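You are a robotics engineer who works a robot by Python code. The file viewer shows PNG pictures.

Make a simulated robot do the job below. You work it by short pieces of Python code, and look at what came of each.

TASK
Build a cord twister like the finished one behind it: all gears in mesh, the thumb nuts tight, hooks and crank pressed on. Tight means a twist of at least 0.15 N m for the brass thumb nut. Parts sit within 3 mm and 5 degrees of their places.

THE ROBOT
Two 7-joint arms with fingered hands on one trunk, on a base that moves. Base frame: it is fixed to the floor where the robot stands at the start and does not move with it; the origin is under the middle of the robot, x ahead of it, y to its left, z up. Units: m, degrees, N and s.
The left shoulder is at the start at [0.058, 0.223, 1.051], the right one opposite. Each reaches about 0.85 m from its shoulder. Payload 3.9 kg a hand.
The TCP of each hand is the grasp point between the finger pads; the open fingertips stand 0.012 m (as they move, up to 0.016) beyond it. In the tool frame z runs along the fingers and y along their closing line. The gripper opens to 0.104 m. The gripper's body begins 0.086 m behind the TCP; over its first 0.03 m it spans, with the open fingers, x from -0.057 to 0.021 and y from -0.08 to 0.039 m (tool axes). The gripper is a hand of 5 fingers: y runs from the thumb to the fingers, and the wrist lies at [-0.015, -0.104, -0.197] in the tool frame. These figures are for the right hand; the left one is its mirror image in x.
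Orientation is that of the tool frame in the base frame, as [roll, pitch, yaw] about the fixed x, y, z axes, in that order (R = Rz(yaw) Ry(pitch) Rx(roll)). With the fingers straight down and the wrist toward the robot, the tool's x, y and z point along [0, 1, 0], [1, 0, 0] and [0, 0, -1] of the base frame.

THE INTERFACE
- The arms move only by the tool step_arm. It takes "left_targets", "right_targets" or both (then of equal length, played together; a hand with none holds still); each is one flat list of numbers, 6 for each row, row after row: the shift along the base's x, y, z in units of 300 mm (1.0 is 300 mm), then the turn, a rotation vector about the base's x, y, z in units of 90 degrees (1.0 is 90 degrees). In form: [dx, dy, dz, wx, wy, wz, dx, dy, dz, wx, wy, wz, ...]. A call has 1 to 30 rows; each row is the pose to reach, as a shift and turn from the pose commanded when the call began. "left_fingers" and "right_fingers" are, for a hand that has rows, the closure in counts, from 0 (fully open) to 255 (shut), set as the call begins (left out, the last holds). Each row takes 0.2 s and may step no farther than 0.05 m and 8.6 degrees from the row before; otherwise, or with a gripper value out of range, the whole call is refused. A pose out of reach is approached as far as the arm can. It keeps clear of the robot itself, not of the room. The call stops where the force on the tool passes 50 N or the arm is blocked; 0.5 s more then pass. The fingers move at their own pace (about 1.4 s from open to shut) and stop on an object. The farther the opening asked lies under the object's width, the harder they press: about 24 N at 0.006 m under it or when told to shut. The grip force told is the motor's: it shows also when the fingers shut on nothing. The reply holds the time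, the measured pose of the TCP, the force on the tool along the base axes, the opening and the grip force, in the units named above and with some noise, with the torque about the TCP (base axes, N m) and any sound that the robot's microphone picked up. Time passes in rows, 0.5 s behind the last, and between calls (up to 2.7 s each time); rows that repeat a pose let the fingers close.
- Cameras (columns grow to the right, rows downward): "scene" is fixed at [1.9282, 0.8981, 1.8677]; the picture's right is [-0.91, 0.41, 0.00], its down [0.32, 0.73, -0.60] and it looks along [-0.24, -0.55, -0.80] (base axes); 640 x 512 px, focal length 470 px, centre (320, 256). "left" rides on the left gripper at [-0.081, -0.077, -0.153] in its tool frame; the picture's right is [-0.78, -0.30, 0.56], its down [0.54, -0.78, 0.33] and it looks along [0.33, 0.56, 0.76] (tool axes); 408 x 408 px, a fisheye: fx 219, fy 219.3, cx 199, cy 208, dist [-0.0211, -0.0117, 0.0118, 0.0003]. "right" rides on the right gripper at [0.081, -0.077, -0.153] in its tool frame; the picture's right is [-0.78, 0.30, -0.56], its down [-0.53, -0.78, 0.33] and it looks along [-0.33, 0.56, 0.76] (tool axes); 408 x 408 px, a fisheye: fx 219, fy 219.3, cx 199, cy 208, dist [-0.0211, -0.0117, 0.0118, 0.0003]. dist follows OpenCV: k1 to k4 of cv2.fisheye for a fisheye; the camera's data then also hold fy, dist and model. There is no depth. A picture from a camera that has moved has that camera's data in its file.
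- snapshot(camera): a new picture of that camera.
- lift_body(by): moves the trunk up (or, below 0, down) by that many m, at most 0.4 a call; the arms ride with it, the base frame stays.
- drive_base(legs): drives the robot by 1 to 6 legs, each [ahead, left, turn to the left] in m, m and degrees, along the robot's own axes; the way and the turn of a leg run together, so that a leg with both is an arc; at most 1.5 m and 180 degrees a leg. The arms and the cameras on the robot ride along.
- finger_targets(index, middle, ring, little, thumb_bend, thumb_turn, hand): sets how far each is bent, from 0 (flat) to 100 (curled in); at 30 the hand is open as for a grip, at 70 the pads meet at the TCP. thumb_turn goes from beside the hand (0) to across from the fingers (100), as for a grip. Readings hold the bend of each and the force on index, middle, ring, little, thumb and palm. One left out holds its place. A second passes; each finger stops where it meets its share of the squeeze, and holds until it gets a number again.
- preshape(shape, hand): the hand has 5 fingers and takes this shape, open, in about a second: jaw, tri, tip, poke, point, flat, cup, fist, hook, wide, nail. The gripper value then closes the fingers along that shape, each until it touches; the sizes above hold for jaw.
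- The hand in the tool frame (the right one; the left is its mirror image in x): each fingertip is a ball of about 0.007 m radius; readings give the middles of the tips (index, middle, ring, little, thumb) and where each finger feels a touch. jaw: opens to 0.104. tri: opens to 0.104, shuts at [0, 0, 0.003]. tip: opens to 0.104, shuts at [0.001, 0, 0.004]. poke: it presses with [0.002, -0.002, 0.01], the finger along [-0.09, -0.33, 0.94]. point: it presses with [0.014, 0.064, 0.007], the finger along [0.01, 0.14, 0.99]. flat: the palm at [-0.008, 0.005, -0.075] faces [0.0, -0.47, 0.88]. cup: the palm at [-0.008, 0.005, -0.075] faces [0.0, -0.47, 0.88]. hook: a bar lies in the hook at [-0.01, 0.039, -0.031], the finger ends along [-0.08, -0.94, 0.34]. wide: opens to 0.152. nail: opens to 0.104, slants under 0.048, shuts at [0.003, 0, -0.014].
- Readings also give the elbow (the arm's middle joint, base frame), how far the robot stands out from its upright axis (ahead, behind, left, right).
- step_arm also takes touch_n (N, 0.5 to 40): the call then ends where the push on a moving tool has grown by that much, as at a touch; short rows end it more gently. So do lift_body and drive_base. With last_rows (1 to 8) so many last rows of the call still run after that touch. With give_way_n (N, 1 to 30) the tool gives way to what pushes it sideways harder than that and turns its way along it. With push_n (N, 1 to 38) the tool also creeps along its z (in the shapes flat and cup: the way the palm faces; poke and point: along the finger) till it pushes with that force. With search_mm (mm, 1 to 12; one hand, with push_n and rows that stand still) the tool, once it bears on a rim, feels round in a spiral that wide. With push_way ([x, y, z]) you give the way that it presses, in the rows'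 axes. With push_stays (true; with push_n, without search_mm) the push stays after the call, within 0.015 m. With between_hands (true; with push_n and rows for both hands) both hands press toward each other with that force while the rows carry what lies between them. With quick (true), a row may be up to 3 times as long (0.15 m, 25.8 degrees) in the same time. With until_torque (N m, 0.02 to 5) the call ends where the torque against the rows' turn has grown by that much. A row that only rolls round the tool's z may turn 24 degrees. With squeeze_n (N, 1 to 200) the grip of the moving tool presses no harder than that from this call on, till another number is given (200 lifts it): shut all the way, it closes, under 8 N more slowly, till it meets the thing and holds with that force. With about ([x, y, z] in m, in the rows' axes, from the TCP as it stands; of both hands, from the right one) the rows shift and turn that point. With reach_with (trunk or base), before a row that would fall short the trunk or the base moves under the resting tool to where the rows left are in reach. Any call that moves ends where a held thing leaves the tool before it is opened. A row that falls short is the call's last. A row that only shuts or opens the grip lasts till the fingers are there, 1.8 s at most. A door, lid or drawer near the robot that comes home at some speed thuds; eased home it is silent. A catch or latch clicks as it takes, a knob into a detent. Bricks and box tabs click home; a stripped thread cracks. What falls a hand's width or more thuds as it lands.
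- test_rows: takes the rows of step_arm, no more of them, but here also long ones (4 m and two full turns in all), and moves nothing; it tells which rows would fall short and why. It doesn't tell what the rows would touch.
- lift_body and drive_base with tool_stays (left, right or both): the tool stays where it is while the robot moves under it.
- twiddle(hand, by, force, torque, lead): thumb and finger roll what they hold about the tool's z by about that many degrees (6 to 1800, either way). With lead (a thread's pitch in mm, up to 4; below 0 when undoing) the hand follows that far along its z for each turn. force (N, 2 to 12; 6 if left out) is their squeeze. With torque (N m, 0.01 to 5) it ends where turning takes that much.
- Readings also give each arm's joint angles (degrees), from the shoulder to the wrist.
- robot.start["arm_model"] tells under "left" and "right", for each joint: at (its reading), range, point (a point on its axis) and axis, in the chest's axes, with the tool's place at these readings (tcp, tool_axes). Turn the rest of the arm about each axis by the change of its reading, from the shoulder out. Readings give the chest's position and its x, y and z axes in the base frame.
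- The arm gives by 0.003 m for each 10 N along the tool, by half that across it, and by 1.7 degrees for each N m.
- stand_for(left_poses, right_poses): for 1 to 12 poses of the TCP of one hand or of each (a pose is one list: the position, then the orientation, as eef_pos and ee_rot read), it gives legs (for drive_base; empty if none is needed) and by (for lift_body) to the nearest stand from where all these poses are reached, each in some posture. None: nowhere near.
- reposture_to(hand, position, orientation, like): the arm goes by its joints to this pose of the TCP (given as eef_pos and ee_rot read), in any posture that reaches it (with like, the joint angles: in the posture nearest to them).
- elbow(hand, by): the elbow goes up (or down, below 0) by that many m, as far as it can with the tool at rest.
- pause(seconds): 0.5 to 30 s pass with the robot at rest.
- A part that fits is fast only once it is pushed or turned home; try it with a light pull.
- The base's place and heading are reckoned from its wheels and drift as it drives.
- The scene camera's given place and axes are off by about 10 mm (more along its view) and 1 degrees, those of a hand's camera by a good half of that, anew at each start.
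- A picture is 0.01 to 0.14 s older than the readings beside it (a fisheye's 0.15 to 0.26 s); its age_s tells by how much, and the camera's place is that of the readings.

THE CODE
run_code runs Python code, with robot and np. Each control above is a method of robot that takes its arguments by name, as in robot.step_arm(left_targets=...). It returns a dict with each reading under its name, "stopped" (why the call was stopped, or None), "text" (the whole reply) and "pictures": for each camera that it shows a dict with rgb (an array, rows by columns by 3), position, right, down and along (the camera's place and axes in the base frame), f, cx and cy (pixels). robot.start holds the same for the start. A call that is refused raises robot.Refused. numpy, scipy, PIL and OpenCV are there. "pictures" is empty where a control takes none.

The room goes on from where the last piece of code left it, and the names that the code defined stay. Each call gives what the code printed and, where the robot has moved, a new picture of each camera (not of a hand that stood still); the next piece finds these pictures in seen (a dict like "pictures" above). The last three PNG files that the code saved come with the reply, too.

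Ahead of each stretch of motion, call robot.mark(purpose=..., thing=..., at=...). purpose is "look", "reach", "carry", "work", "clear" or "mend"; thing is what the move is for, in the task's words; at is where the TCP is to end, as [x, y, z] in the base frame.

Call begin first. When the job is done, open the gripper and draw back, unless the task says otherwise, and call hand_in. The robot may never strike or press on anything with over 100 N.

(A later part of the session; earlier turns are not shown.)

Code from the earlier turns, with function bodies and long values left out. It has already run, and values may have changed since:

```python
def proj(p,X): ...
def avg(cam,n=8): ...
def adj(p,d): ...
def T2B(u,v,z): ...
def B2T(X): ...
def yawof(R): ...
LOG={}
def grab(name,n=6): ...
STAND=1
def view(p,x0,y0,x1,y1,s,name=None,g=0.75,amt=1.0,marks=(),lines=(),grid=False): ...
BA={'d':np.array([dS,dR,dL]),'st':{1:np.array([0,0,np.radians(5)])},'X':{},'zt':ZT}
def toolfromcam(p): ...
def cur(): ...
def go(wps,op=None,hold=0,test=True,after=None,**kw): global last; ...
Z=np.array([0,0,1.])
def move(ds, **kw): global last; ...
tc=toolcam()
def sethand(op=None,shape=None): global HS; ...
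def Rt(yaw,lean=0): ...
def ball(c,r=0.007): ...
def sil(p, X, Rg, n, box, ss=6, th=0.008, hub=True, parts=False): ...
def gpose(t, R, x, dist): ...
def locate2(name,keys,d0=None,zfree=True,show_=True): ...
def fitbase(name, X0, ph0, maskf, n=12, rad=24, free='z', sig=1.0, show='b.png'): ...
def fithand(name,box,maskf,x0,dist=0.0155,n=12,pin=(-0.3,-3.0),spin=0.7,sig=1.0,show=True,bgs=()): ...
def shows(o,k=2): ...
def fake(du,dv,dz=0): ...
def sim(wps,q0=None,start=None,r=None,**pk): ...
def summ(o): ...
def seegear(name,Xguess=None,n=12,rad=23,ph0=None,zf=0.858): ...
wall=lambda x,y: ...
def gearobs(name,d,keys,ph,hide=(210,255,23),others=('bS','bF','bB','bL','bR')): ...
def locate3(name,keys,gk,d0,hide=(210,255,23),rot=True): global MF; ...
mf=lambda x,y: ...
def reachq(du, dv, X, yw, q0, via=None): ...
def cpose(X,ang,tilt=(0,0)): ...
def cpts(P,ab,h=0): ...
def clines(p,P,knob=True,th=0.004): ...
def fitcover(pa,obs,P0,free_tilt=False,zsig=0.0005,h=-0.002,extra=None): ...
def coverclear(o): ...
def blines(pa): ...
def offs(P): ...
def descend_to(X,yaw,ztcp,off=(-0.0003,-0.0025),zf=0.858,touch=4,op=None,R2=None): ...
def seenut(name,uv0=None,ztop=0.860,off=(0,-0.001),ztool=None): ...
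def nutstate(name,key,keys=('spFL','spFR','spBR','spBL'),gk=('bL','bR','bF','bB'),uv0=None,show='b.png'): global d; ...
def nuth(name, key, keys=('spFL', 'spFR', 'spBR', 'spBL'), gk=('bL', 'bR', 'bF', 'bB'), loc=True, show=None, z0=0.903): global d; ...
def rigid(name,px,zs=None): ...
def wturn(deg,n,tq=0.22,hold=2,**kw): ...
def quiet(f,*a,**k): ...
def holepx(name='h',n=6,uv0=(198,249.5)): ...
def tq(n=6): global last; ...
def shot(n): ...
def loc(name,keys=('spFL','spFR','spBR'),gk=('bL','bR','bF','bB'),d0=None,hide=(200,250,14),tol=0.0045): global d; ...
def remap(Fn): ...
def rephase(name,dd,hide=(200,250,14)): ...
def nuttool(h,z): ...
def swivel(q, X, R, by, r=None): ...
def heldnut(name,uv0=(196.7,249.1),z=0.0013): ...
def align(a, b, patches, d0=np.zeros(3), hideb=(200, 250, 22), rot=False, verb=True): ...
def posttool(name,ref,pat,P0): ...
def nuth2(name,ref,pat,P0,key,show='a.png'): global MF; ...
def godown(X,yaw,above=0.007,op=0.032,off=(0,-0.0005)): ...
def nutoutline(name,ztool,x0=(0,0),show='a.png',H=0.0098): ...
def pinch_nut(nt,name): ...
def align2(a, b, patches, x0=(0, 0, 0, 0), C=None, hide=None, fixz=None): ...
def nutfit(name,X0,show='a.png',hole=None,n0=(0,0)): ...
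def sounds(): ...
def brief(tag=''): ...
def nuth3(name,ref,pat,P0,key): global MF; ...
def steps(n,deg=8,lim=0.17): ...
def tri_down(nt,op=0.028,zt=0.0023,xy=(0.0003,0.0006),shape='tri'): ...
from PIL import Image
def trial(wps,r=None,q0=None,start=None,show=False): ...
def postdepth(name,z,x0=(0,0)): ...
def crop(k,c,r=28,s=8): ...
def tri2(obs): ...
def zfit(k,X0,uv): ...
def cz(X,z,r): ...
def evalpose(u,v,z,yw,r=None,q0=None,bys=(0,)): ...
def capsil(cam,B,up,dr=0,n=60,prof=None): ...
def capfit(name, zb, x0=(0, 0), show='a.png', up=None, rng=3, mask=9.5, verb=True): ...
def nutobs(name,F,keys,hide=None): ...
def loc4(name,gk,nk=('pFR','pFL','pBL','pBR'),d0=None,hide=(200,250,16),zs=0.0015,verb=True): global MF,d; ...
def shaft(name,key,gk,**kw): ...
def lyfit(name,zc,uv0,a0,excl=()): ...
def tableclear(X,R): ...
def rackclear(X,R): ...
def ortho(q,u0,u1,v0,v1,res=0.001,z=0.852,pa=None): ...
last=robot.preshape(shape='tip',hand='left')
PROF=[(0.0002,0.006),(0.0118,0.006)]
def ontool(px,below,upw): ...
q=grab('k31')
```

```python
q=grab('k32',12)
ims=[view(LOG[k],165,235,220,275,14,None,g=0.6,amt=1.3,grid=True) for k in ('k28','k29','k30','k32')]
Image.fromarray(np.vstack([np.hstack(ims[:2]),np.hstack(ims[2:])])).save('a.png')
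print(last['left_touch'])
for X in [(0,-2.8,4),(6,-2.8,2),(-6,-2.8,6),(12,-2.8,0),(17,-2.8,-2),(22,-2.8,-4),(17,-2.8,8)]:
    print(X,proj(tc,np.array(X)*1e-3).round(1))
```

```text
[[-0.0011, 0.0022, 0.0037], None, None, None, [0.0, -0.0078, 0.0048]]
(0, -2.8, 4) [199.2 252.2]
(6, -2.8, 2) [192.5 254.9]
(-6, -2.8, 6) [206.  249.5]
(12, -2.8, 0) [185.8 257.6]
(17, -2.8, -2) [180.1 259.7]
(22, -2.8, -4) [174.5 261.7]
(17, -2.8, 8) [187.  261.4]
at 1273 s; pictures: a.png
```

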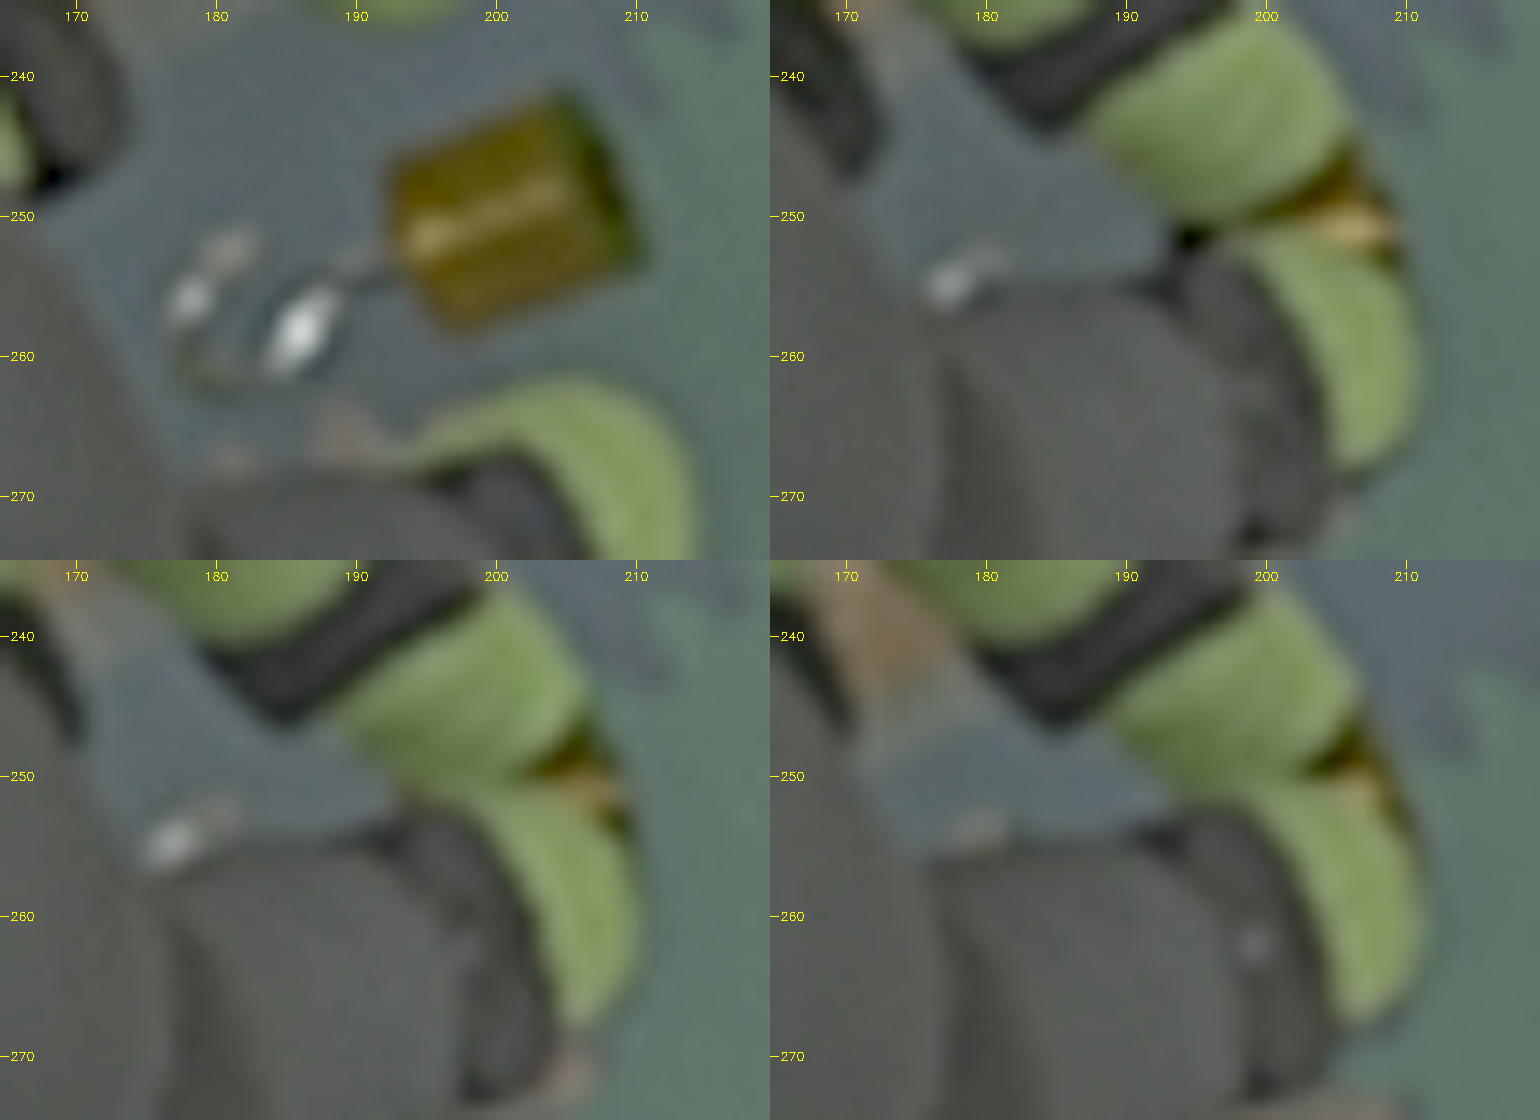

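```python
for yaw in (-30,-38,-45):
  for lean in (50,55):
    W=[(T2B(0.86,0.485,0.97),Rt(-15,-10)),(T2B(1.05,0.47,0.98),Rt(-45,8)),(T2B(1.18,0.46,0.90),Rt(yaw,lean))]
    o=sim(W); print(yaw,lean,len(o),summ(o))
    o2=sim(W+[(T2B(1.18,0.46,0.86),Rt(yaw,lean))]); print('    ',len(o2),summ(o2))
```

```text
-30 50 14 sign -4 wall 22 self 261 err 0.000 lim 31 endq [  72   72 -116  107    6  -75   63]
     15 sign -4 wall 22 self 261 err 0.000 lim 29 endq [  68   68 -118  101    4  -73   69]
-30 55 14 sign -10 wall 22 self 254 err 0.000 lim 29 endq [  71   70 -118  106    4  -80   63]
     15 sign -10 wall 22 self 254 err 0.000 lim 28 endq [  67   65 -119  100    2  -78   68]
-38 50 13 sign 5 wall 22 self 259 err 0.000 lim 30 endq [  71   76 -117  109   -1  -68   61]
     14 sign 5 wall 22 self 260 err 0.000 lim 29 endq [  67   71 -118  103   -4  -67   67]
-38 55 14 sign -3 wall 22 self 250 err 0.000 lim 29 endq [  70   74 -118  109   -4  -73   61]
     15 sign -3 wall 22 self 251 err 0.000 lim 28 endq [  66   69 -119  102   -6  -72   67]
-45 50 13 sign 13 wall 22 self 262 err 0.000 lim 30 endq [  71   80 -117  110   -7  -61   59]
     14 sign 13 wall 22 self 262 err 0.000 lim 29 endq [  66   74 -118  104  -10  -61   67]
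-45 55 14 sign 6 wall 22 self 252 err 0.000 lim 29 endq [  69   77 -118  110  -10  -66   60]
     15 sign 6 wall 22 self 252 err 0.000 lim 28 endq [  65   72 -119  103  -13  -67   66]
at 1273 s; pictures: none, as the robot has not moved
```

```python
def show(o):
    for x in o: print('   ',np.round(x[5],3),round(x[6]),np.round(x[0]).astype(int),np.round(x[1],2),np.round(np.array(x[2])*1e3),round(x[4]*1e3),round(x[3],3))
for (uu,vv,yaw,lean) in [(1.18,0.46,-45,52),(1.185,0.475,-45,52),(1.185,0.475,-52,52),(1.185,0.485,-45,54)]:
    W=[(T2B(0.865,0.487,0.965),Rt(-15,-12)),(T2B(1.06,0.48,0.98),Rt(-45,5)),(T2B(1.16,vv,0.93),Rt(yaw,32)),(T2B(uu,vv,0.885),Rt(yaw,lean))]
    o=sim(W+[(T2B(uu,vv,0.86),Rt(yaw,lean))]); print(uu,vv,yaw,lean,len(o),summ(o)); show(o)
    print('table',np.round(np.sort(tableclear(T2B(uu,vv,0.861),Rt(yaw,lean)))[:8]*1e3,1),'rack',rackclear(T2B(uu,vv,0.861),Rt(yaw,lean)))
```

```text
1.18 0.46 -45 52 15 sign 20 wall 21 self 258 err 0.000 lim 28 endq [  65   73 -119  104  -11  -63   66]
    [0.847 0.488 0.936] -13 [ 77  48 -98  82  49 -43  84] [1.2  0.29 1.22] [38. 21.] 295 0.0
    [0.872 0.487 0.959] -16 [ 81  52 -99  86  51 -47  77] [1.22 0.29 1.24] [56. 22.] 300 0.0
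    [0.906 0.486 0.968] -21 [  83   57 -101   90   54  -46   68] [1.25 0.28 1.25] [61. 22.] 307 0.0
    [0.943 0.484 0.971] -27 [  84   63 -102   93   56  -43   58] [1.28 0.27 1.25] [55. 23.] 315 0.0
    [0.981 0.483 0.974] -33 [  86   68 -104   95   60  -41   47] [1.31 0.26 1.26] [50. 23.] 321 0.0
    [1.018 0.481 0.977] -39 [  87   73 -105   97   64  -39   34] [1.33 0.24 1.26] [45. 24.] 328 0.0
    [1.054 0.479 0.977] -44 [  88   78 -106   98   69  -38   21] [1.35 0.23 1.27] [39. 26.] 334 0.0
    [1.083 0.475 0.968] -45 [  87   81 -107  102   58  -38   25] [1.37 0.21 1.27] [23. 37.] 319 0.0
    [1.109 0.47  0.955] -45 [  85   84 -108  106   45  -40   32] [1.38 0.2  1.26] [20. 51.] 303 0.0
    [1.135 0.465 0.942] -45 [  82   86 -110  109   31  -42   39] [1.39 0.2  1.26] [23. 63.] 290 0.0
    [1.156 0.461 0.929] -45 [  78   86 -112  111   17  -45   47] [1.39 0.19 1.26] [33. 69.] 281 0.0
    [1.167 0.46  0.913] -45 [  75   84 -114  111    5  -50   54] [1.38 0.2  1.25] [36. 71.] 277 0.0
    [1.174 0.46  0.897] -45 [  71   80 -116  110   -4  -57   59] [1.37 0.21 1.24] [33. 71.] 268 0.0
    [1.18  0.46  0.876] -45 [  67   76 -118  106  -10  -63   64] [1.35 0.23 1.23] [35. 71.] 258 0.0
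    [1.18 0.46 0.86] -45 [  65   73 -119  104  -11  -63   66] [1.34 0.23 1.22] [40. 71.] 259 0.0
table [ 0.7  1.   5.5 11.2 14.5 20.5 25.2 27.4] rack 0.056319405327271935
1.185 0.475 -45 52 15 sign 27 wall 21 self 274 err 0.000 lim 29 endq [  65   74 -118  101  -11  -60   66]
    [0.847 0.488 0.936] -13 [ 77  48 -98  82  49 -43  84] [1.2  0.29 1.22] [38. 21.] 295 0.0
    [0.872 0.487 0.959] -16 [ 81  52 -99  86  51 -47  77] [1.22 0.29 1.24] [56. 22.] 300 0.0
    [0.906 0.486 0.968] -21 [  83   57 -101   90   54  -46   68] [1.25 0.28 1.25] [61. 22.] 307 0.0
    [0.943 0.484 0.971] -27 [  84   63 -102   93   56  -43   58] [1.28 0.27 1.25] [55. 23.] 315 0.0
    [0.981 0.483 0.974] -33 [  86   68 -104   95   60  -41   47] [1.31 0.26 1.26] [50. 23.] 321 0.0
    [1.018 0.481 0.977] -39 [  87   73 -105   97   64  -39   34] [1.33 0.24 1.26] [45. 24.] 328 0.0
    [1.054 0.48  0.977] -44 [  88   78 -106   98   69  -38   21] [1.35 0.23 1.27] [40. 25.] 335 0.0
    [1.083 0.479 0.968] -45 [  87   81 -107  101   59  -38   24] [1.37 0.22 1.27] [27. 34.] 322 0.0
    [1.109 0.478 0.955] -45 [  85   83 -108  104   46  -39   31] [1.38 0.21 1.26] [27. 43.] 311 0.0
    [1.135 0.476 0.942] -45 [  82   85 -109  107   32  -41   38] [1.38 0.2  1.26] [33. 51.] 302 0.0
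    [1.157 0.475 0.929] -45 [  79   85 -111  108   19  -43   45] [1.38 0.2  1.26] [44. 55.] 295 0.0
    [1.169 0.475 0.913] -45 [  75   83 -113  108    7  -48   52] [1.38 0.2  1.25] [44. 56.] 292 0.0
    [1.178 0.475 0.897] -45 [  71   80 -115  107   -3  -55   58] [1.37 0.21 1.24] [43. 56.] 283 0.0
    [1.185 0.475 0.876] -45 [  67   76 -117  104  -10  -60   63] [1.35 0.23 1.23] [47. 56.] 274 0.0
    [1.185 0.475 0.86 ] -45 [  65   74 -118  101  -11  -60   66] [1.34 0.23 1.22] [52. 56.] 275 0.0
table [ 0.7  1.   5.5 11.2 14.5 20.5 25.2 27.4] rack 0.05696075340428719
1.185 0.475 -52 52 15 sign 25 wall 21 self 280 err 0.000 lim 29 endq [  64   76 -118  101  -18  -54   67]
    [0.847 0.488 0.936] -13 [ 77  48 -98  82  49 -43  84] [1.2  0.29 1.22] [38. 21.] 295 0.0
    [0.873 0.487 0.96 ] -16 [ 81  52 -99  86  51 -47  77] [1.22 0.29 1.24] [56. 22.] 300 0.0
    [0.907 0.486 0.968] -21 [  83   57 -101   90   54  -46   68] [1.25 0.28 1.25] [61. 22.] 308 0.0
    [0.945 0.484 0.971] -27 [  84   63 -102   93   57  -43   58] [1.28 0.27 1.25] [55. 23.] 315 0.0
    [0.982 0.483 0.974] -33 [  86   68 -104   96   60  -41   46] [1.31 0.26 1.26] [50. 23.] 321 0.0
    [1.02  0.481 0.977] -39 [  87   74 -105   97   65  -39   33] [1.33 0.24 1.27] [45. 24.] 328 0.0
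    [1.055 0.48  0.976] -45 [  88   78 -106   98   70  -38   20] [1.35 0.23 1.27] [39. 25.] 335 0.0
    [1.084 0.479 0.968] -47 [  87   81 -107  101   60  -37   21] [1.37 0.21 1.27] [25. 34.] 321 0.0
    [1.11  0.478 0.955] -48 [  85   84 -108  104   48  -36   26] [1.38 0.2  1.26] [25. 44.] 309 0.0
    [1.135 0.476 0.942] -50 [  82   86 -110  106   35  -35   31] [1.39 0.19 1.26] [35. 51.] 301 0.0
    [1.156 0.475 0.929] -52 [  79   87 -111  107   20  -35   39] [1.39 0.19 1.26] [51. 56.] 295 0.0
    [1.169 0.475 0.914] -52 [  75   86 -113  108    4  -40   49] [1.39 0.19 1.26] [61. 58.] 291 0.0
    [1.178 0.475 0.898] -52 [  71   83 -115  107   -8  -47   57] [1.38 0.2  1.25] [60. 58.] 290 0.0
    [1.185 0.475 0.876] -52 [  66   78 -117  104  -17  -53   64] [1.36 0.22 1.23] [63. 58.] 280 0.0
    [1.185 0.475 0.86 ] -52 [  64   76 -118  101  -18  -54   67] [1.36 0.22 1.23] [68. 58.] 281 0.0
table [ 0.7  1.   5.5 11.2 14.5 20.5 25.2 27.4] rack 0.04476753908386943
1.185 0.485 -45 54 15 sign 28 wall 21 self 279 err 0.000 lim 30 endq [  65   72 -117   99  -11  -61   65]
    [0.848 0.488 0.936] -13 [ 77  48 -98  82  49 -43  84] [1.2  0.29 1.22] [39. 21.] 295 0.0
    [0.873 0.487 0.96 ] -16 [ 81  52 -99  86  52 -47  77] [1.22 0.29 1.24] [57. 22.] 300 0.0
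    [0.908 0.485 0.968] -22 [  83   57 -101   90   54  -46   68] [1.25 0.28 1.25] [61. 22.] 308 0.0
    [0.946 0.484 0.971] -27 [  84   63 -102   93   57  -43   57] [1.28 0.27 1.26] [55. 23.] 315 0.0
    [0.984 0.483 0.974] -33 [  86   69 -104   96   60  -41   46] [1.31 0.26 1.26] [49. 23.] 322 0.0
    [1.022 0.481 0.977] -39 [  87   74 -105   97   65  -39   33] [1.34 0.24 1.27] [44. 24.] 329 0.0
    [1.058 0.481 0.976] -45 [  88   78 -106   98   70  -37   19] [1.36 0.23 1.27] [39. 25.] 335 0.0
    [1.087 0.481 0.966] -45 [  87   81 -107  101   58  -38   25] [1.37 0.21 1.27] [28. 32.] 323 0.0
    [1.114 0.483 0.953] -45 [  84   83 -108  104   44  -39   31] [1.38 0.21 1.26] [32. 39.] 314 0.0
    [1.14  0.484 0.94 ] -45 [  81   84 -110  105   31  -40   38] [1.38 0.2  1.26] [42. 45.] 308 0.0
    [1.16  0.485 0.926] -45 [  78   84 -111  106   18  -43   46] [1.38 0.2  1.26] [49. 46.] 303 0.0
    [1.17  0.485 0.911] -45 [  74   82 -113  106    6  -49   53] [1.37 0.21 1.25] [46. 46.] 301 0.0
    [1.178 0.485 0.897] -45 [  71   78 -115  105   -4  -55   58] [1.36 0.22 1.24] [45. 46.] 289 0.0
    [1.185 0.485 0.876] -45 [  66   74 -116  102  -10  -61   63] [1.34 0.23 1.23] [50. 46.] 279 0.0
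    [1.185 0.485 0.86 ] -45 [  65   72 -117   99  -11  -61   65] [1.34 0.23 1.22] [56. 46.] 281 0.0
table [ 0.7  1.1  5.2 10.8 13.5 14.3 24.7 25.6] rack 0.059398800492882035
at 1273 s; pictures: none, as the robot has not moved
```

```python
s=avg('scene',8); print(s.keys())
print(BA['d'])
sa=adj(s,BA['d'][0])
mk=[proj(sa,T2B(1.185,0.475,0.85)),proj(sa,T2B(1.125,0.152,0.85)),proj(sa,T2B(1.369,0.517,0.85))]; print(mk)
view(s,170,190,370,330,6,'a.png',marks=mk,grid=True)
```

```text
dict_keys(['position', 'right', 'down', 'along', 'f', 'cx', 'cy', 'age_s', 'rgb', 'rgbf'])
[[-0.0011  0.001  -0.0059 -0.0072  0.009   0.0051]
 [-0.0015 -0.0025 -0.0019 -0.0024  0.0001  0.0023]
 [ 0.0028  0.0003  0.0033 -0.0004 -0.0019 -0.0067]]
[array([256.27  , 231.8622]), array([354.8665, 288.1515]), array([193.6393, 260.1745])]
at 1273 s; pictures: a.png
```

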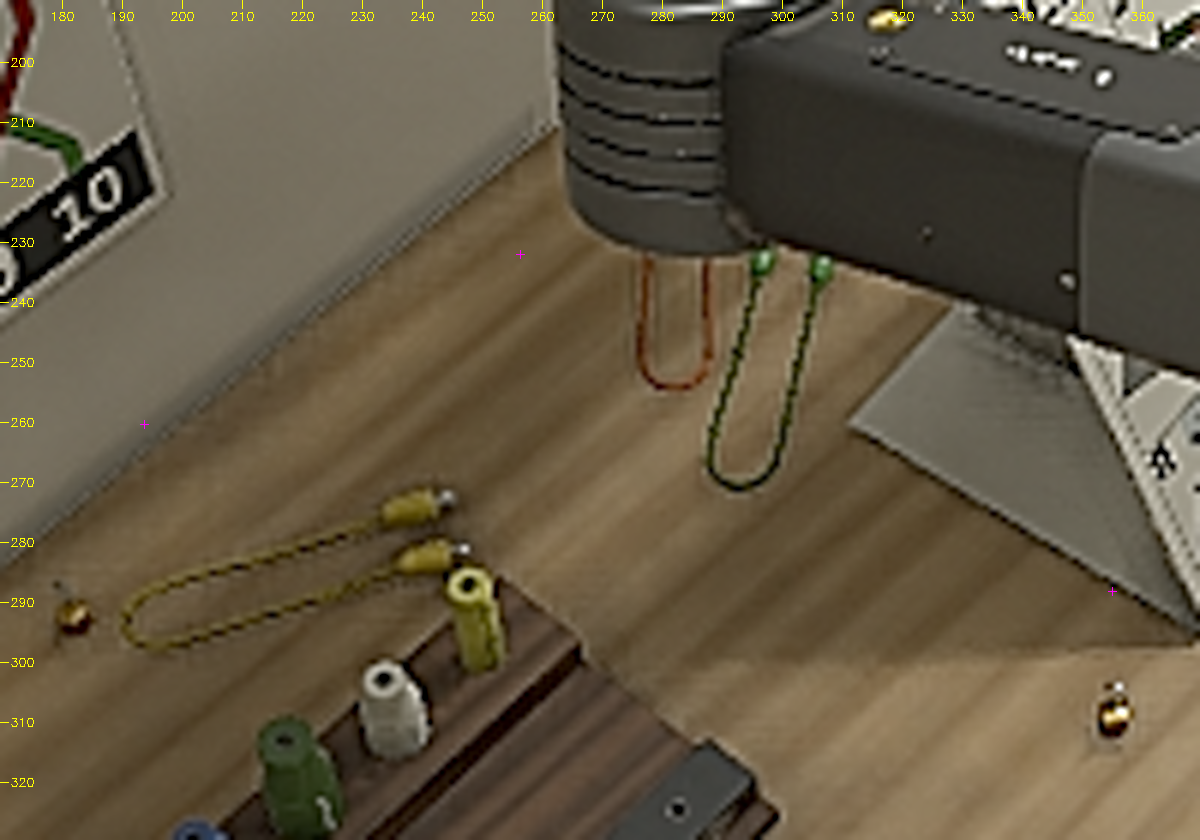

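```python
uu,vv,yaw,lean=1.185,0.475,-45,52
robot.mark(purpose='mend',thing='hook',at=[float(x) for x in T2B(uu,vv,0.86)])
go([(T2B(0.865,0.487,0.965),Rt(-15,-12)),(T2B(1.06,0.48,0.98),Rt(-45,5)),(T2B(1.16,vv,0.93),Rt(yaw,32)),(T2B(uu,vv,0.88),Rt(yaw,lean))],step=0.032,rstep=6.5,hold=1); brief()
q=grab('k33',8); view(q,160,205,250,295,10,'a.png',g=0.7,amt=1.0,grid=True,marks=[proj(tc,q['tips'][0]),proj(tc,q['tips'][4])])
```

```text
t 1277.1 stopped None | tcp [1.1868 0.4759 0.8803] yaw -45.3 tilt 51.80 elbow [1.356 0.221 1.234] q [67.1, 76.5, -116.4, 104.4, -10.0, -59.8, 62.8] clear sign 49 wall 55 chest z 1.2779
   F(u,v,z) [0.3 0.  0.2] M [-0.01, 0.01, 0.0] open 0.0 grip 3.1 ff [3.3, 0.0, 0.0, 0.1, 3.0, 0.0] bend [68.0, 97.0, 99.0, 100.0, 69.0, 100.0]
    ["left joints allow a turn about the tool's z of: [230.0, -100.0]", 'left_touch: [[-0.0009, 0.0014, 0.0048], -, -, -, [0.0001, -0.007, 0.0045]]']
   cam tcp [1.1863 0.4742 0.8793] yaw -45.2 z axis [ 0.5587  0.5512 -0.6197]
 t 1277.1 None tcp [1.1868 0.4759 0.8803] yaw -45.3 M [-0.01, 0.01, 0.0] Ftool [ 0.3 -0.2  0.1]  ff [3.3, 0.0, 3.0] idx [-2.8  4.3  4. ] mid [  8.7  -3.4 -54. ] th [-0.3 -9.9  3. ]  [[-0.0009, 0.0014, 0.0048], -, -, -, [0.0001, -0.007, 0.0045]]
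at 1277 s; pictures: scene, left, a.png
```

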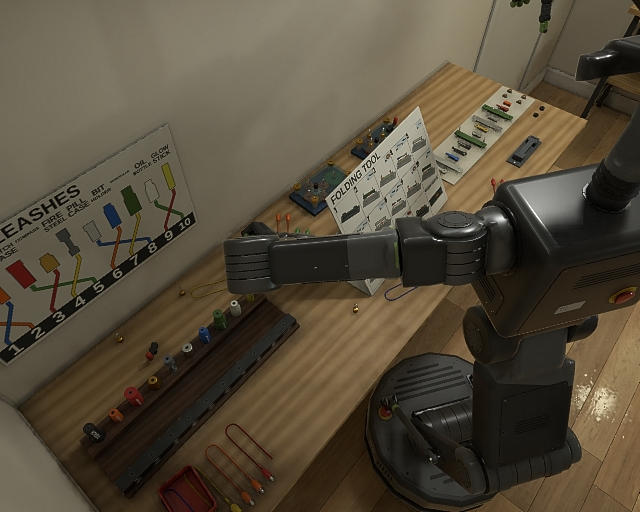

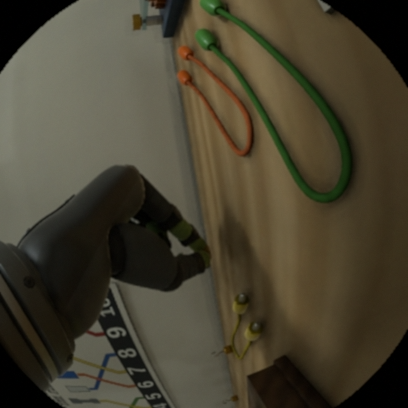

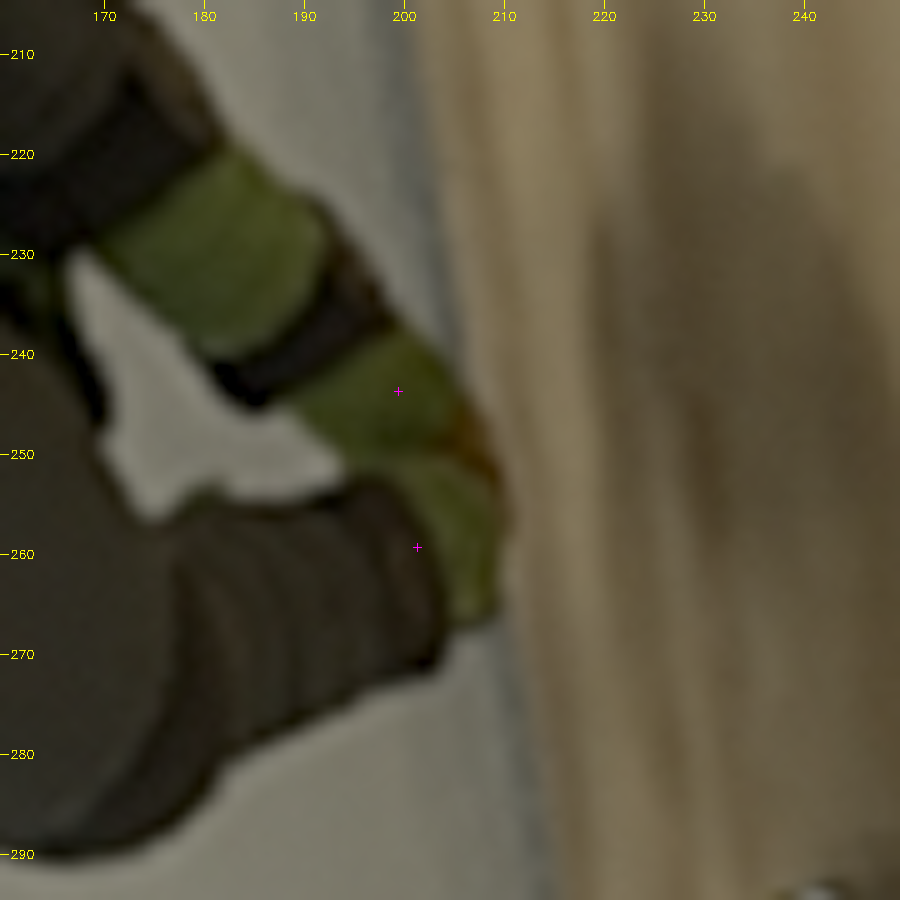

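```python
move([[0,0,-z_] for z_ in (0.005,0.010,0.013,0.015,0.016,0.017,0.018,0.019,0.020,0.021,0.022)],touch_n=1.5); brief()
q=grab('k34',8); view(q,160,205,250,295,10,'a.png',g=0.6,amt=1.0,grid=True,marks=[proj(tc,q['tips'][0]),proj(tc,q['tips'][4])])
```

```text
t 1279.6 stopped stopped in row 10 (left hand): the force on the tool changed by as much as was asked; the commanded pose now lies on the row's line, as far along as the tool got | tcp [1.1846 0.4758 0.8623] yaw -45.3 tilt 51.80 elbow [1.345 0.229 1.225] q [64.6, 74.2, -116.5, 101.6, -11.4, -59.7, 65.7] clear sign 53 wall 55 chest z 1.2779
   F(u,v,z) [ 0.7  0.1 -0.1] M [0.0, -0.01, -0.01] open 0.0 grip 2.6 ff [3.0, 0.0, 0.0, 0.1, 3.2, 0.1] bend [68.0, 97.0, 99.0, 100.0, 69.0, 100.0]
    ["left joints allow a turn about the tool's z of: [230.0, -200.0]", "stopped in row 10 (left hand): the force on the tool changed by as much as was asked; the commanded pose now lies on the row's line, as far along as the tool got", 'left_touch: [[-0.0004, 0.002, 0.0052], -, -, -, [0.0, -0.0068, 0.0042]]']
   cam tcp [1.186  0.4744 0.861 ] dz read -18.0
 t 1279.6 stopped in row 10 (left hand): the force on the tool changed by as much as was asked; the commanded pose now lies on the row's line, as far along as the tool got tcp [1.1846 0.4758 0.8623] yaw -45.3 M [0.0, -0.01, -0.01] Ftool [ 0.3 -0.5  0.5]  ff [3.0, 0.0, 3.2] idx [-2.8  4.3  4. ] mid [  8.7  -3.4 -54. ] th [-0.3 -9.9  3. ]  [[-0.0004, 0.002, 0.0052], -, -, -, [0.0, -0.0068, 0.0042]]
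at 1280 s; pictures: scene, left, a.png
```

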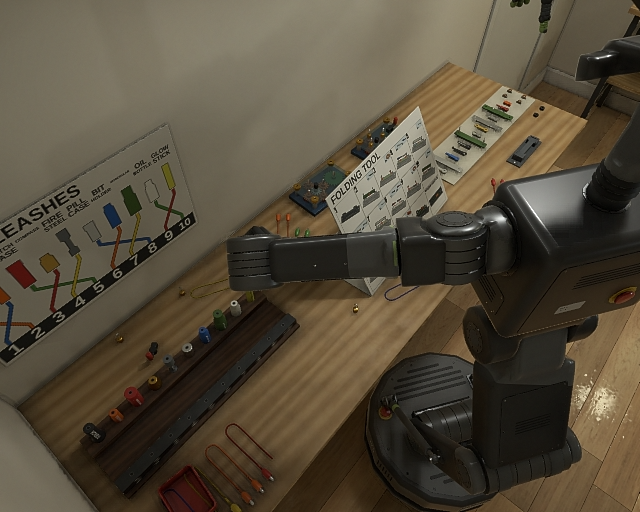

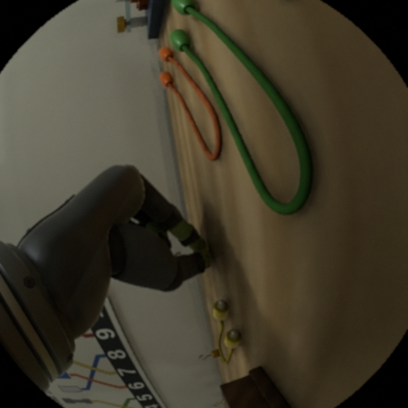

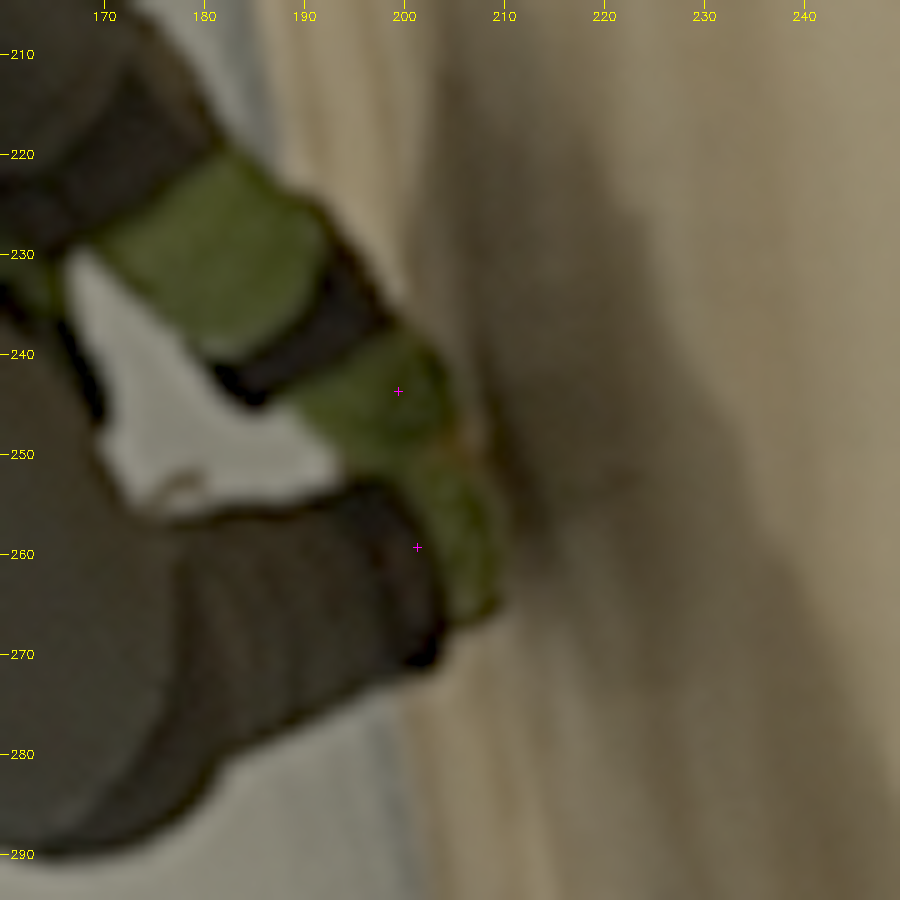

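```python
move([[0,0,-0.0005]]*3,op=0.007); brief()
q=grab('k35',8); view(q,160,205,250,295,10,'a.png',g=0.6,amt=1.0,grid=True,marks=[proj(tc,q['tips'][0]),proj(tc,q['tips'][4])])
```

```text
t 1281.7 stopped None | tcp [1.1844 0.4758 0.8623] yaw -45.3 tilt 51.80 elbow [1.345 0.229 1.225] q [64.6, 74.2, -116.5, 101.6, -11.4, -59.7, 65.7] clear sign 53 wall 55 chest z 1.2779
   F(u,v,z) [-1.2  0.2  0.5] M [0.01, 0.0, 0.03] open 0.0058 grip 0.2 ff [0.2, 0.0, 0.0, 0.1, 0.2, 0.0] bend [66.0, 94.0, 96.0, 97.0, 68.0, 100.0]
    ["left joints allow a turn about the tool's z of: [230.0, -190.0]", 'left_mean force: [-0.28, 0.08, 0.24]']
   cam tcp [1.1859 0.4745 0.861 ] dz read 0.0
 t 1281.7 None tcp [1.1844 0.4758 0.8623] yaw -45.3 M [0.01, 0.0, 0.03] Ftool [-0.1  1.  -0.9] [ 0.   0.  -0.4] ff [0.2, 0.0, 0.2] idx [-1.6 11.1  4.3] mid [  8.5  -2.4 -49. ] th [ -0.1 -10.6   2.8]
at 1282 s; pictures: scene, left, a.png
```

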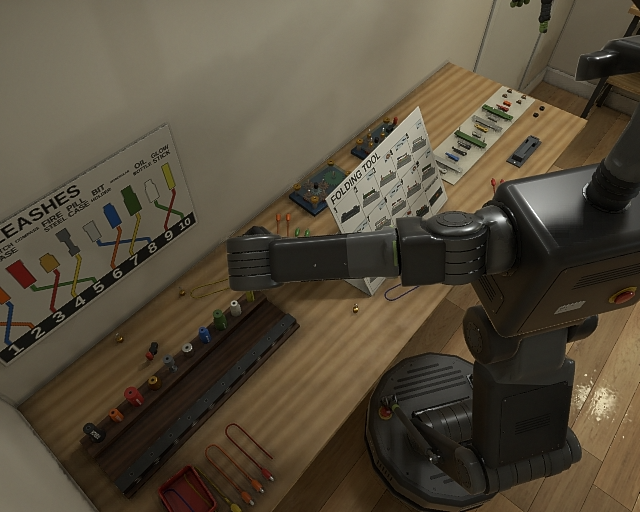

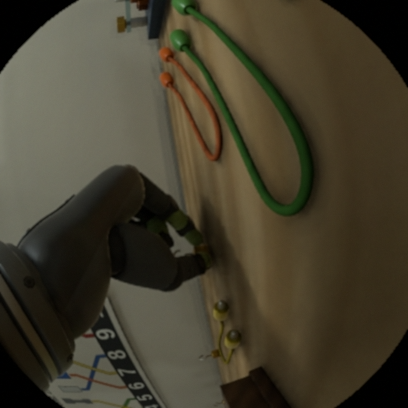

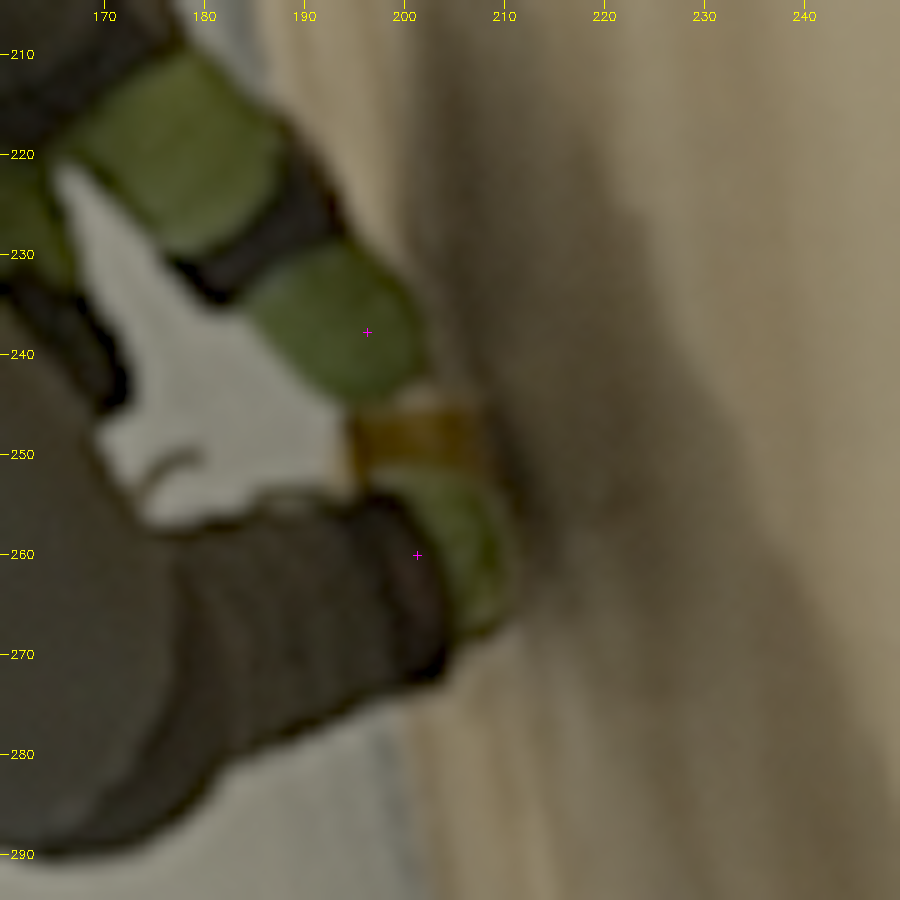

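```python
robot.mark(purpose='mend',thing='hook',at=[float(x) for x in cur()[0]])
move([[0,0,0]]*2,op=0.026); brief(); sethand(0.026)
q=grab('k36',8); view(q,160,205,250,295,10,'a.png',g=0.6,amt=1.0,grid=True,marks=[proj(tc,q['tips'][0]),proj(tc,q['tips'][4])])
```

```text
t 1283.0 stopped None | tcp [1.1845 0.476  0.8622] yaw -45.3 tilt 51.80 elbow [1.345 0.229 1.225] q [64.6, 74.2, -116.5, 101.5, -11.4, -59.7, 65.7] clear sign 53 wall 55 chest z 1.2779
   F(u,v,z) [-0.3 -1.2  0.3] M [0.03, 0.0, -0.02] open 0.0232 grip 0.1 ff [0.0, 0.1, 0.0, 0.0, 0.1, 0.0] bend [60.0, 93.0, 95.0, 96.0, 61.0, 100.0]
    ["left joints allow a turn about the tool's z of: [230.0, -190.0]", 'left_mean force: [-0.12, -0.08, 0.08]']
   cam tcp [1.186  0.4745 0.861 ] dz read -0.1
 t 1283.0 None tcp [1.1845 0.476  0.8622] yaw -45.3 M [0.03, 0.0, -0.02] Ftool [-0.4 -0.6 -1. ] [ 0.   0.1 -0.1] ff [0.0, 0.1, 0.1] idx [-0.1 20.2  4.2] mid [  8.   -3.2 -46.5] th [  0.4 -21.2   3. ]
at 1283 s; pictures: scene, left, a.png
```

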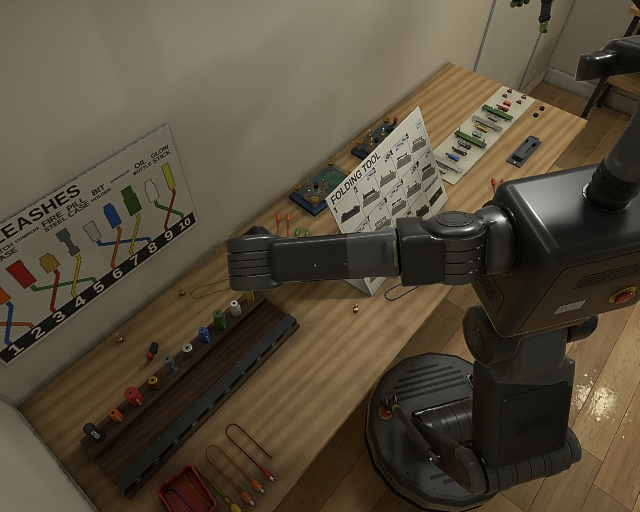

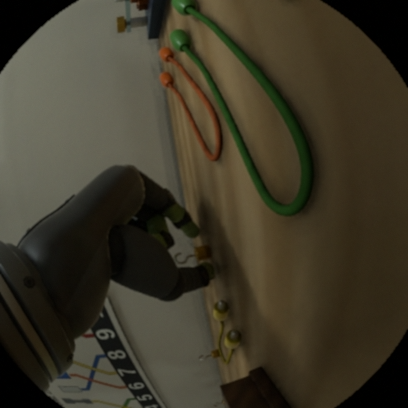

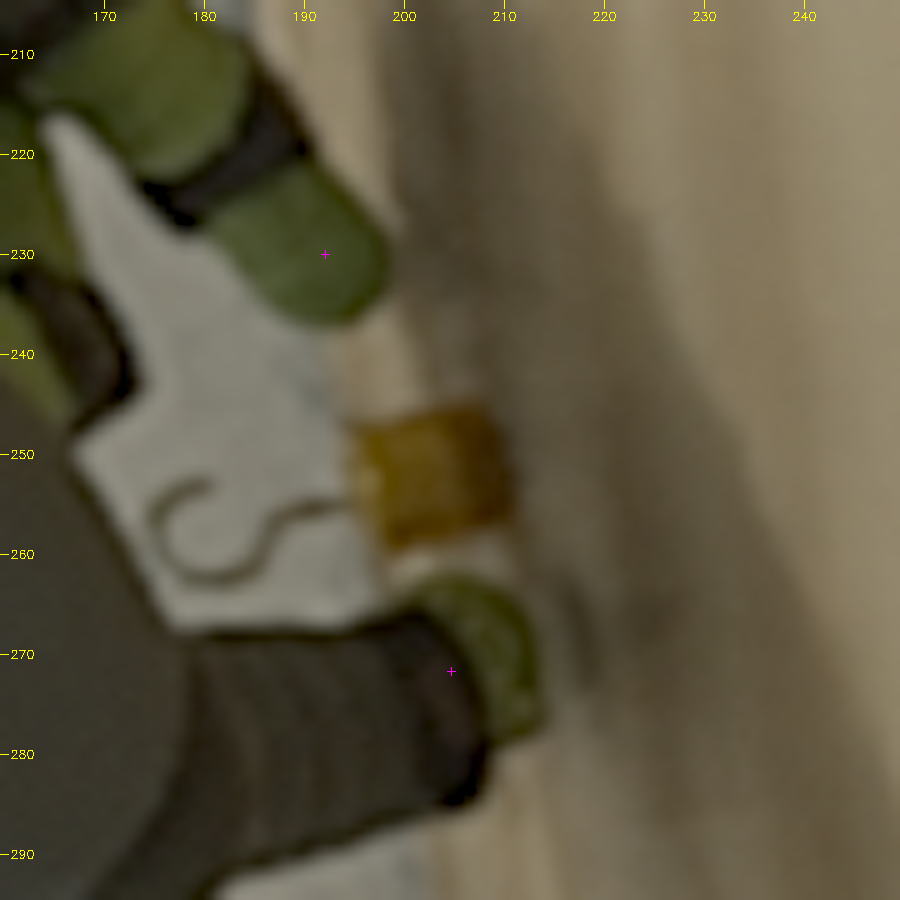

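```python
ks=[k for k in LOG if k.startswith('k')]
for k in ks:
    q=LOG[k]; t,R=toolfromcam(q); print(k,np.round(B2T(t),4) if q['stand']==STAND else 'st%d'%q['stand'],'yaw %.0f'%yawof(R),np.round(q['tips'][[0,4]]*1e3,1).tolist())
print(PROF)
```

```text
k0 [1.222  0.149  0.9351] yaw -99 [[-2.1, 57.5, 3.1], [-0.7, -59.3, 1.9]]
k1 [1.2211 0.1519 0.8686] yaw -100 [[-1.4, 17.6, 3.4], [0.7, -20.1, 2.9]]
k2 [1.2181 0.149  0.8607] yaw -100 [[-1.5, 20.1, 4.1], [-0.6, -21.5, 2.8]]
k3 [1.218  0.1504 0.8627] yaw -100 [[-1.2, 10.6, 3.5], [-0.2, -11.7, 2.6]]
k4 [1.2191 0.1493 0.9212] yaw -100 [[-1.0, 11.0, 4.2], [-0.2, -11.7, 2.6]]
k5 [0.8569 0.4702 0.9428] yaw -40 [[-1.0, 11.0, 4.2], [-0.2, -11.7, 2.6]]
k6 [0.8575 0.4727 0.9185] yaw -40 [[-1.0, 11.0, 4.2], [-0.2, -11.7, 2.6]]
k7 [0.8564 0.4717 0.904 ] yaw -40 [[-1.4, 10.7, 3.7], [-0.2, -11.7, 2.6]]
k8 [0.8508 0.4676 0.8968] yaw -41 [[-4.9, -3.5, -0.9], [5.5, -1.5, -0.7]]
k9 [0.852  0.4688 0.8966] yaw -41 [[-3.9, -9.1, -1.4], [3.9, 4.8, -2.4]]
k10 [0.8458 0.4635 0.9197] yaw -40 [[-1.3, 21.9, 4.1], [-0.3, -22.0, 3.2]]
k11 [0.8728 0.4831 0.9471] yaw -40 [[-1.3, 21.9, 4.1], [-0.3, -22.0, 3.2]]
k12 [0.8738 0.4886 0.9195] yaw -0 [[0.7, 20.0, 3.9], [0.2, -21.6, 3.1]]
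k13 [0.8738 0.4893 0.9009] yaw 0 [[0.7, 20.0, 3.9], [0.2, -21.6, 3.1]]
k14 [0.8747 0.4906 0.9053] yaw -0 [[-2.2, 5.9, 4.5], [0.5, -8.1, 2.7]]
k15 [0.8743 0.4915 0.9075] yaw 0 [[-1.8, 3.9, 3.6], [0.3, -7.0, 2.3]]
k16 [0.8746 0.4899 0.9159] yaw 0 [[0.3, 22.1, 4.4], [1.2, -23.1, 3.0]]
k17 [0.874  0.4899 0.9094] yaw 0 [[-0.6, 8.5, 4.1], [0.3, -8.8, 2.9]]
k18 [0.8765 0.4804 0.9139] yaw 0 [[-1.4, 7.8, 3.7], [0.3, -8.8, 2.9]]
k19 [0.8603 0.4806 0.9106] yaw 0 [[-1.4, 7.8, 3.7], [0.3, -8.8, 2.9]]
k20 [0.8846 0.4888 0.9246] yaw 0 [[-1.1, 3.0, 3.6], [-12.0, 0.5, -38.6]]
k21 [0.8952 0.4864 0.9056] yaw -0 [[-2.5, 1.7, 2.8], [-7.1, -3.6, -40.9]]
k22 [0.8825 0.4891 0.9037] yaw -0 [[-2.2, -0.9, 2.7], [-5.9, -2.9, -41.3]]
k23 [0.8692 0.4895 0.9043] yaw -0 [[-2.0, 0.6, 3.3], [-5.9, -2.9, -41.3]]
k24 [0.8483 0.4887 0.9051] yaw -0 [[-1.6, 0.3, 3.5], [-5.9, -2.9, -41.3]]
k25 [0.842  0.4841 0.9289] yaw -10 [[0.2, 53.6, 4.3], [0.3, -57.2, 1.8]]
k26 [0.8368 0.4893 0.9116] yaw -11 [[-1.5, 19.7, 4.2], [0.3, -20.4, 3.9]]
k27 [0.8387 0.4879 0.9032] yaw -11 [[-1.1, 20.4, 4.7], [0.3, -20.4, 3.9]]
k28 [0.8387 0.4879 0.9032] yaw -11 [[-1.1, 20.4, 4.7], [0.3, -20.4, 3.9]]
k29 [0.8368 0.4877 0.9026] yaw -11 [[-1.9, 4.6, 4.4], [0.0, -9.6, 2.3]]
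k30 [0.8376 0.4884 0.9044] yaw -11 [[-1.9, 4.6, 4.4], [0.0, -9.6, 2.3]]
k31 [0.8366 0.4882 0.9182] yaw -11 [[-2.2, 3.1, 3.5], [-1.5, -9.7, 2.8]]
k32 [0.8366 0.4882 0.9182] yaw -11 [[-2.2, 3.1, 3.5], [-1.5, -9.7, 2.8]]
k33 [1.1863 0.4742 0.8793] yaw -45 [[-2.8, 4.3, 4.0], [-0.3, -9.9, 3.0]]
k34 [1.186  0.4744 0.861 ] yaw -45 [[-2.8, 4.3, 4.0], [-0.3, -9.9, 3.0]]
k35 [1.1859 0.4745 0.861 ] yaw -45 [[-1.6, 11.1, 4.3], [-0.1, -10.6, 2.8]]
k36 [1.186  0.4745 0.861 ] yaw -45 [[-0.1, 20.2, 4.2], [0.4, -21.2, 3.0]]
[(0.0002, 0.006), (0.0118, 0.006)]
at 1283 s; pictures: none, as the robot has not moved
```

```python
ims=[view(LOG[k],165,215,245,290,6,None,g=0.65,amt=1.2,grid=True) for k in ('k3','k6','k7','k8','k9','k10')]
Image.fromarray(np.vstack([np.hstack(ims[:3]),np.hstack(ims[3:])])).save('a.png')
ims=[view(LOG[k],175,225,230,275,13,None,g=0.6,amt=1.3,grid=True) for k in ('k6','k7')]
Image.fromarray(np.hstack(ims)).save('b.png')
```

```text
at 1283 s; pictures: a.png, b.png
```

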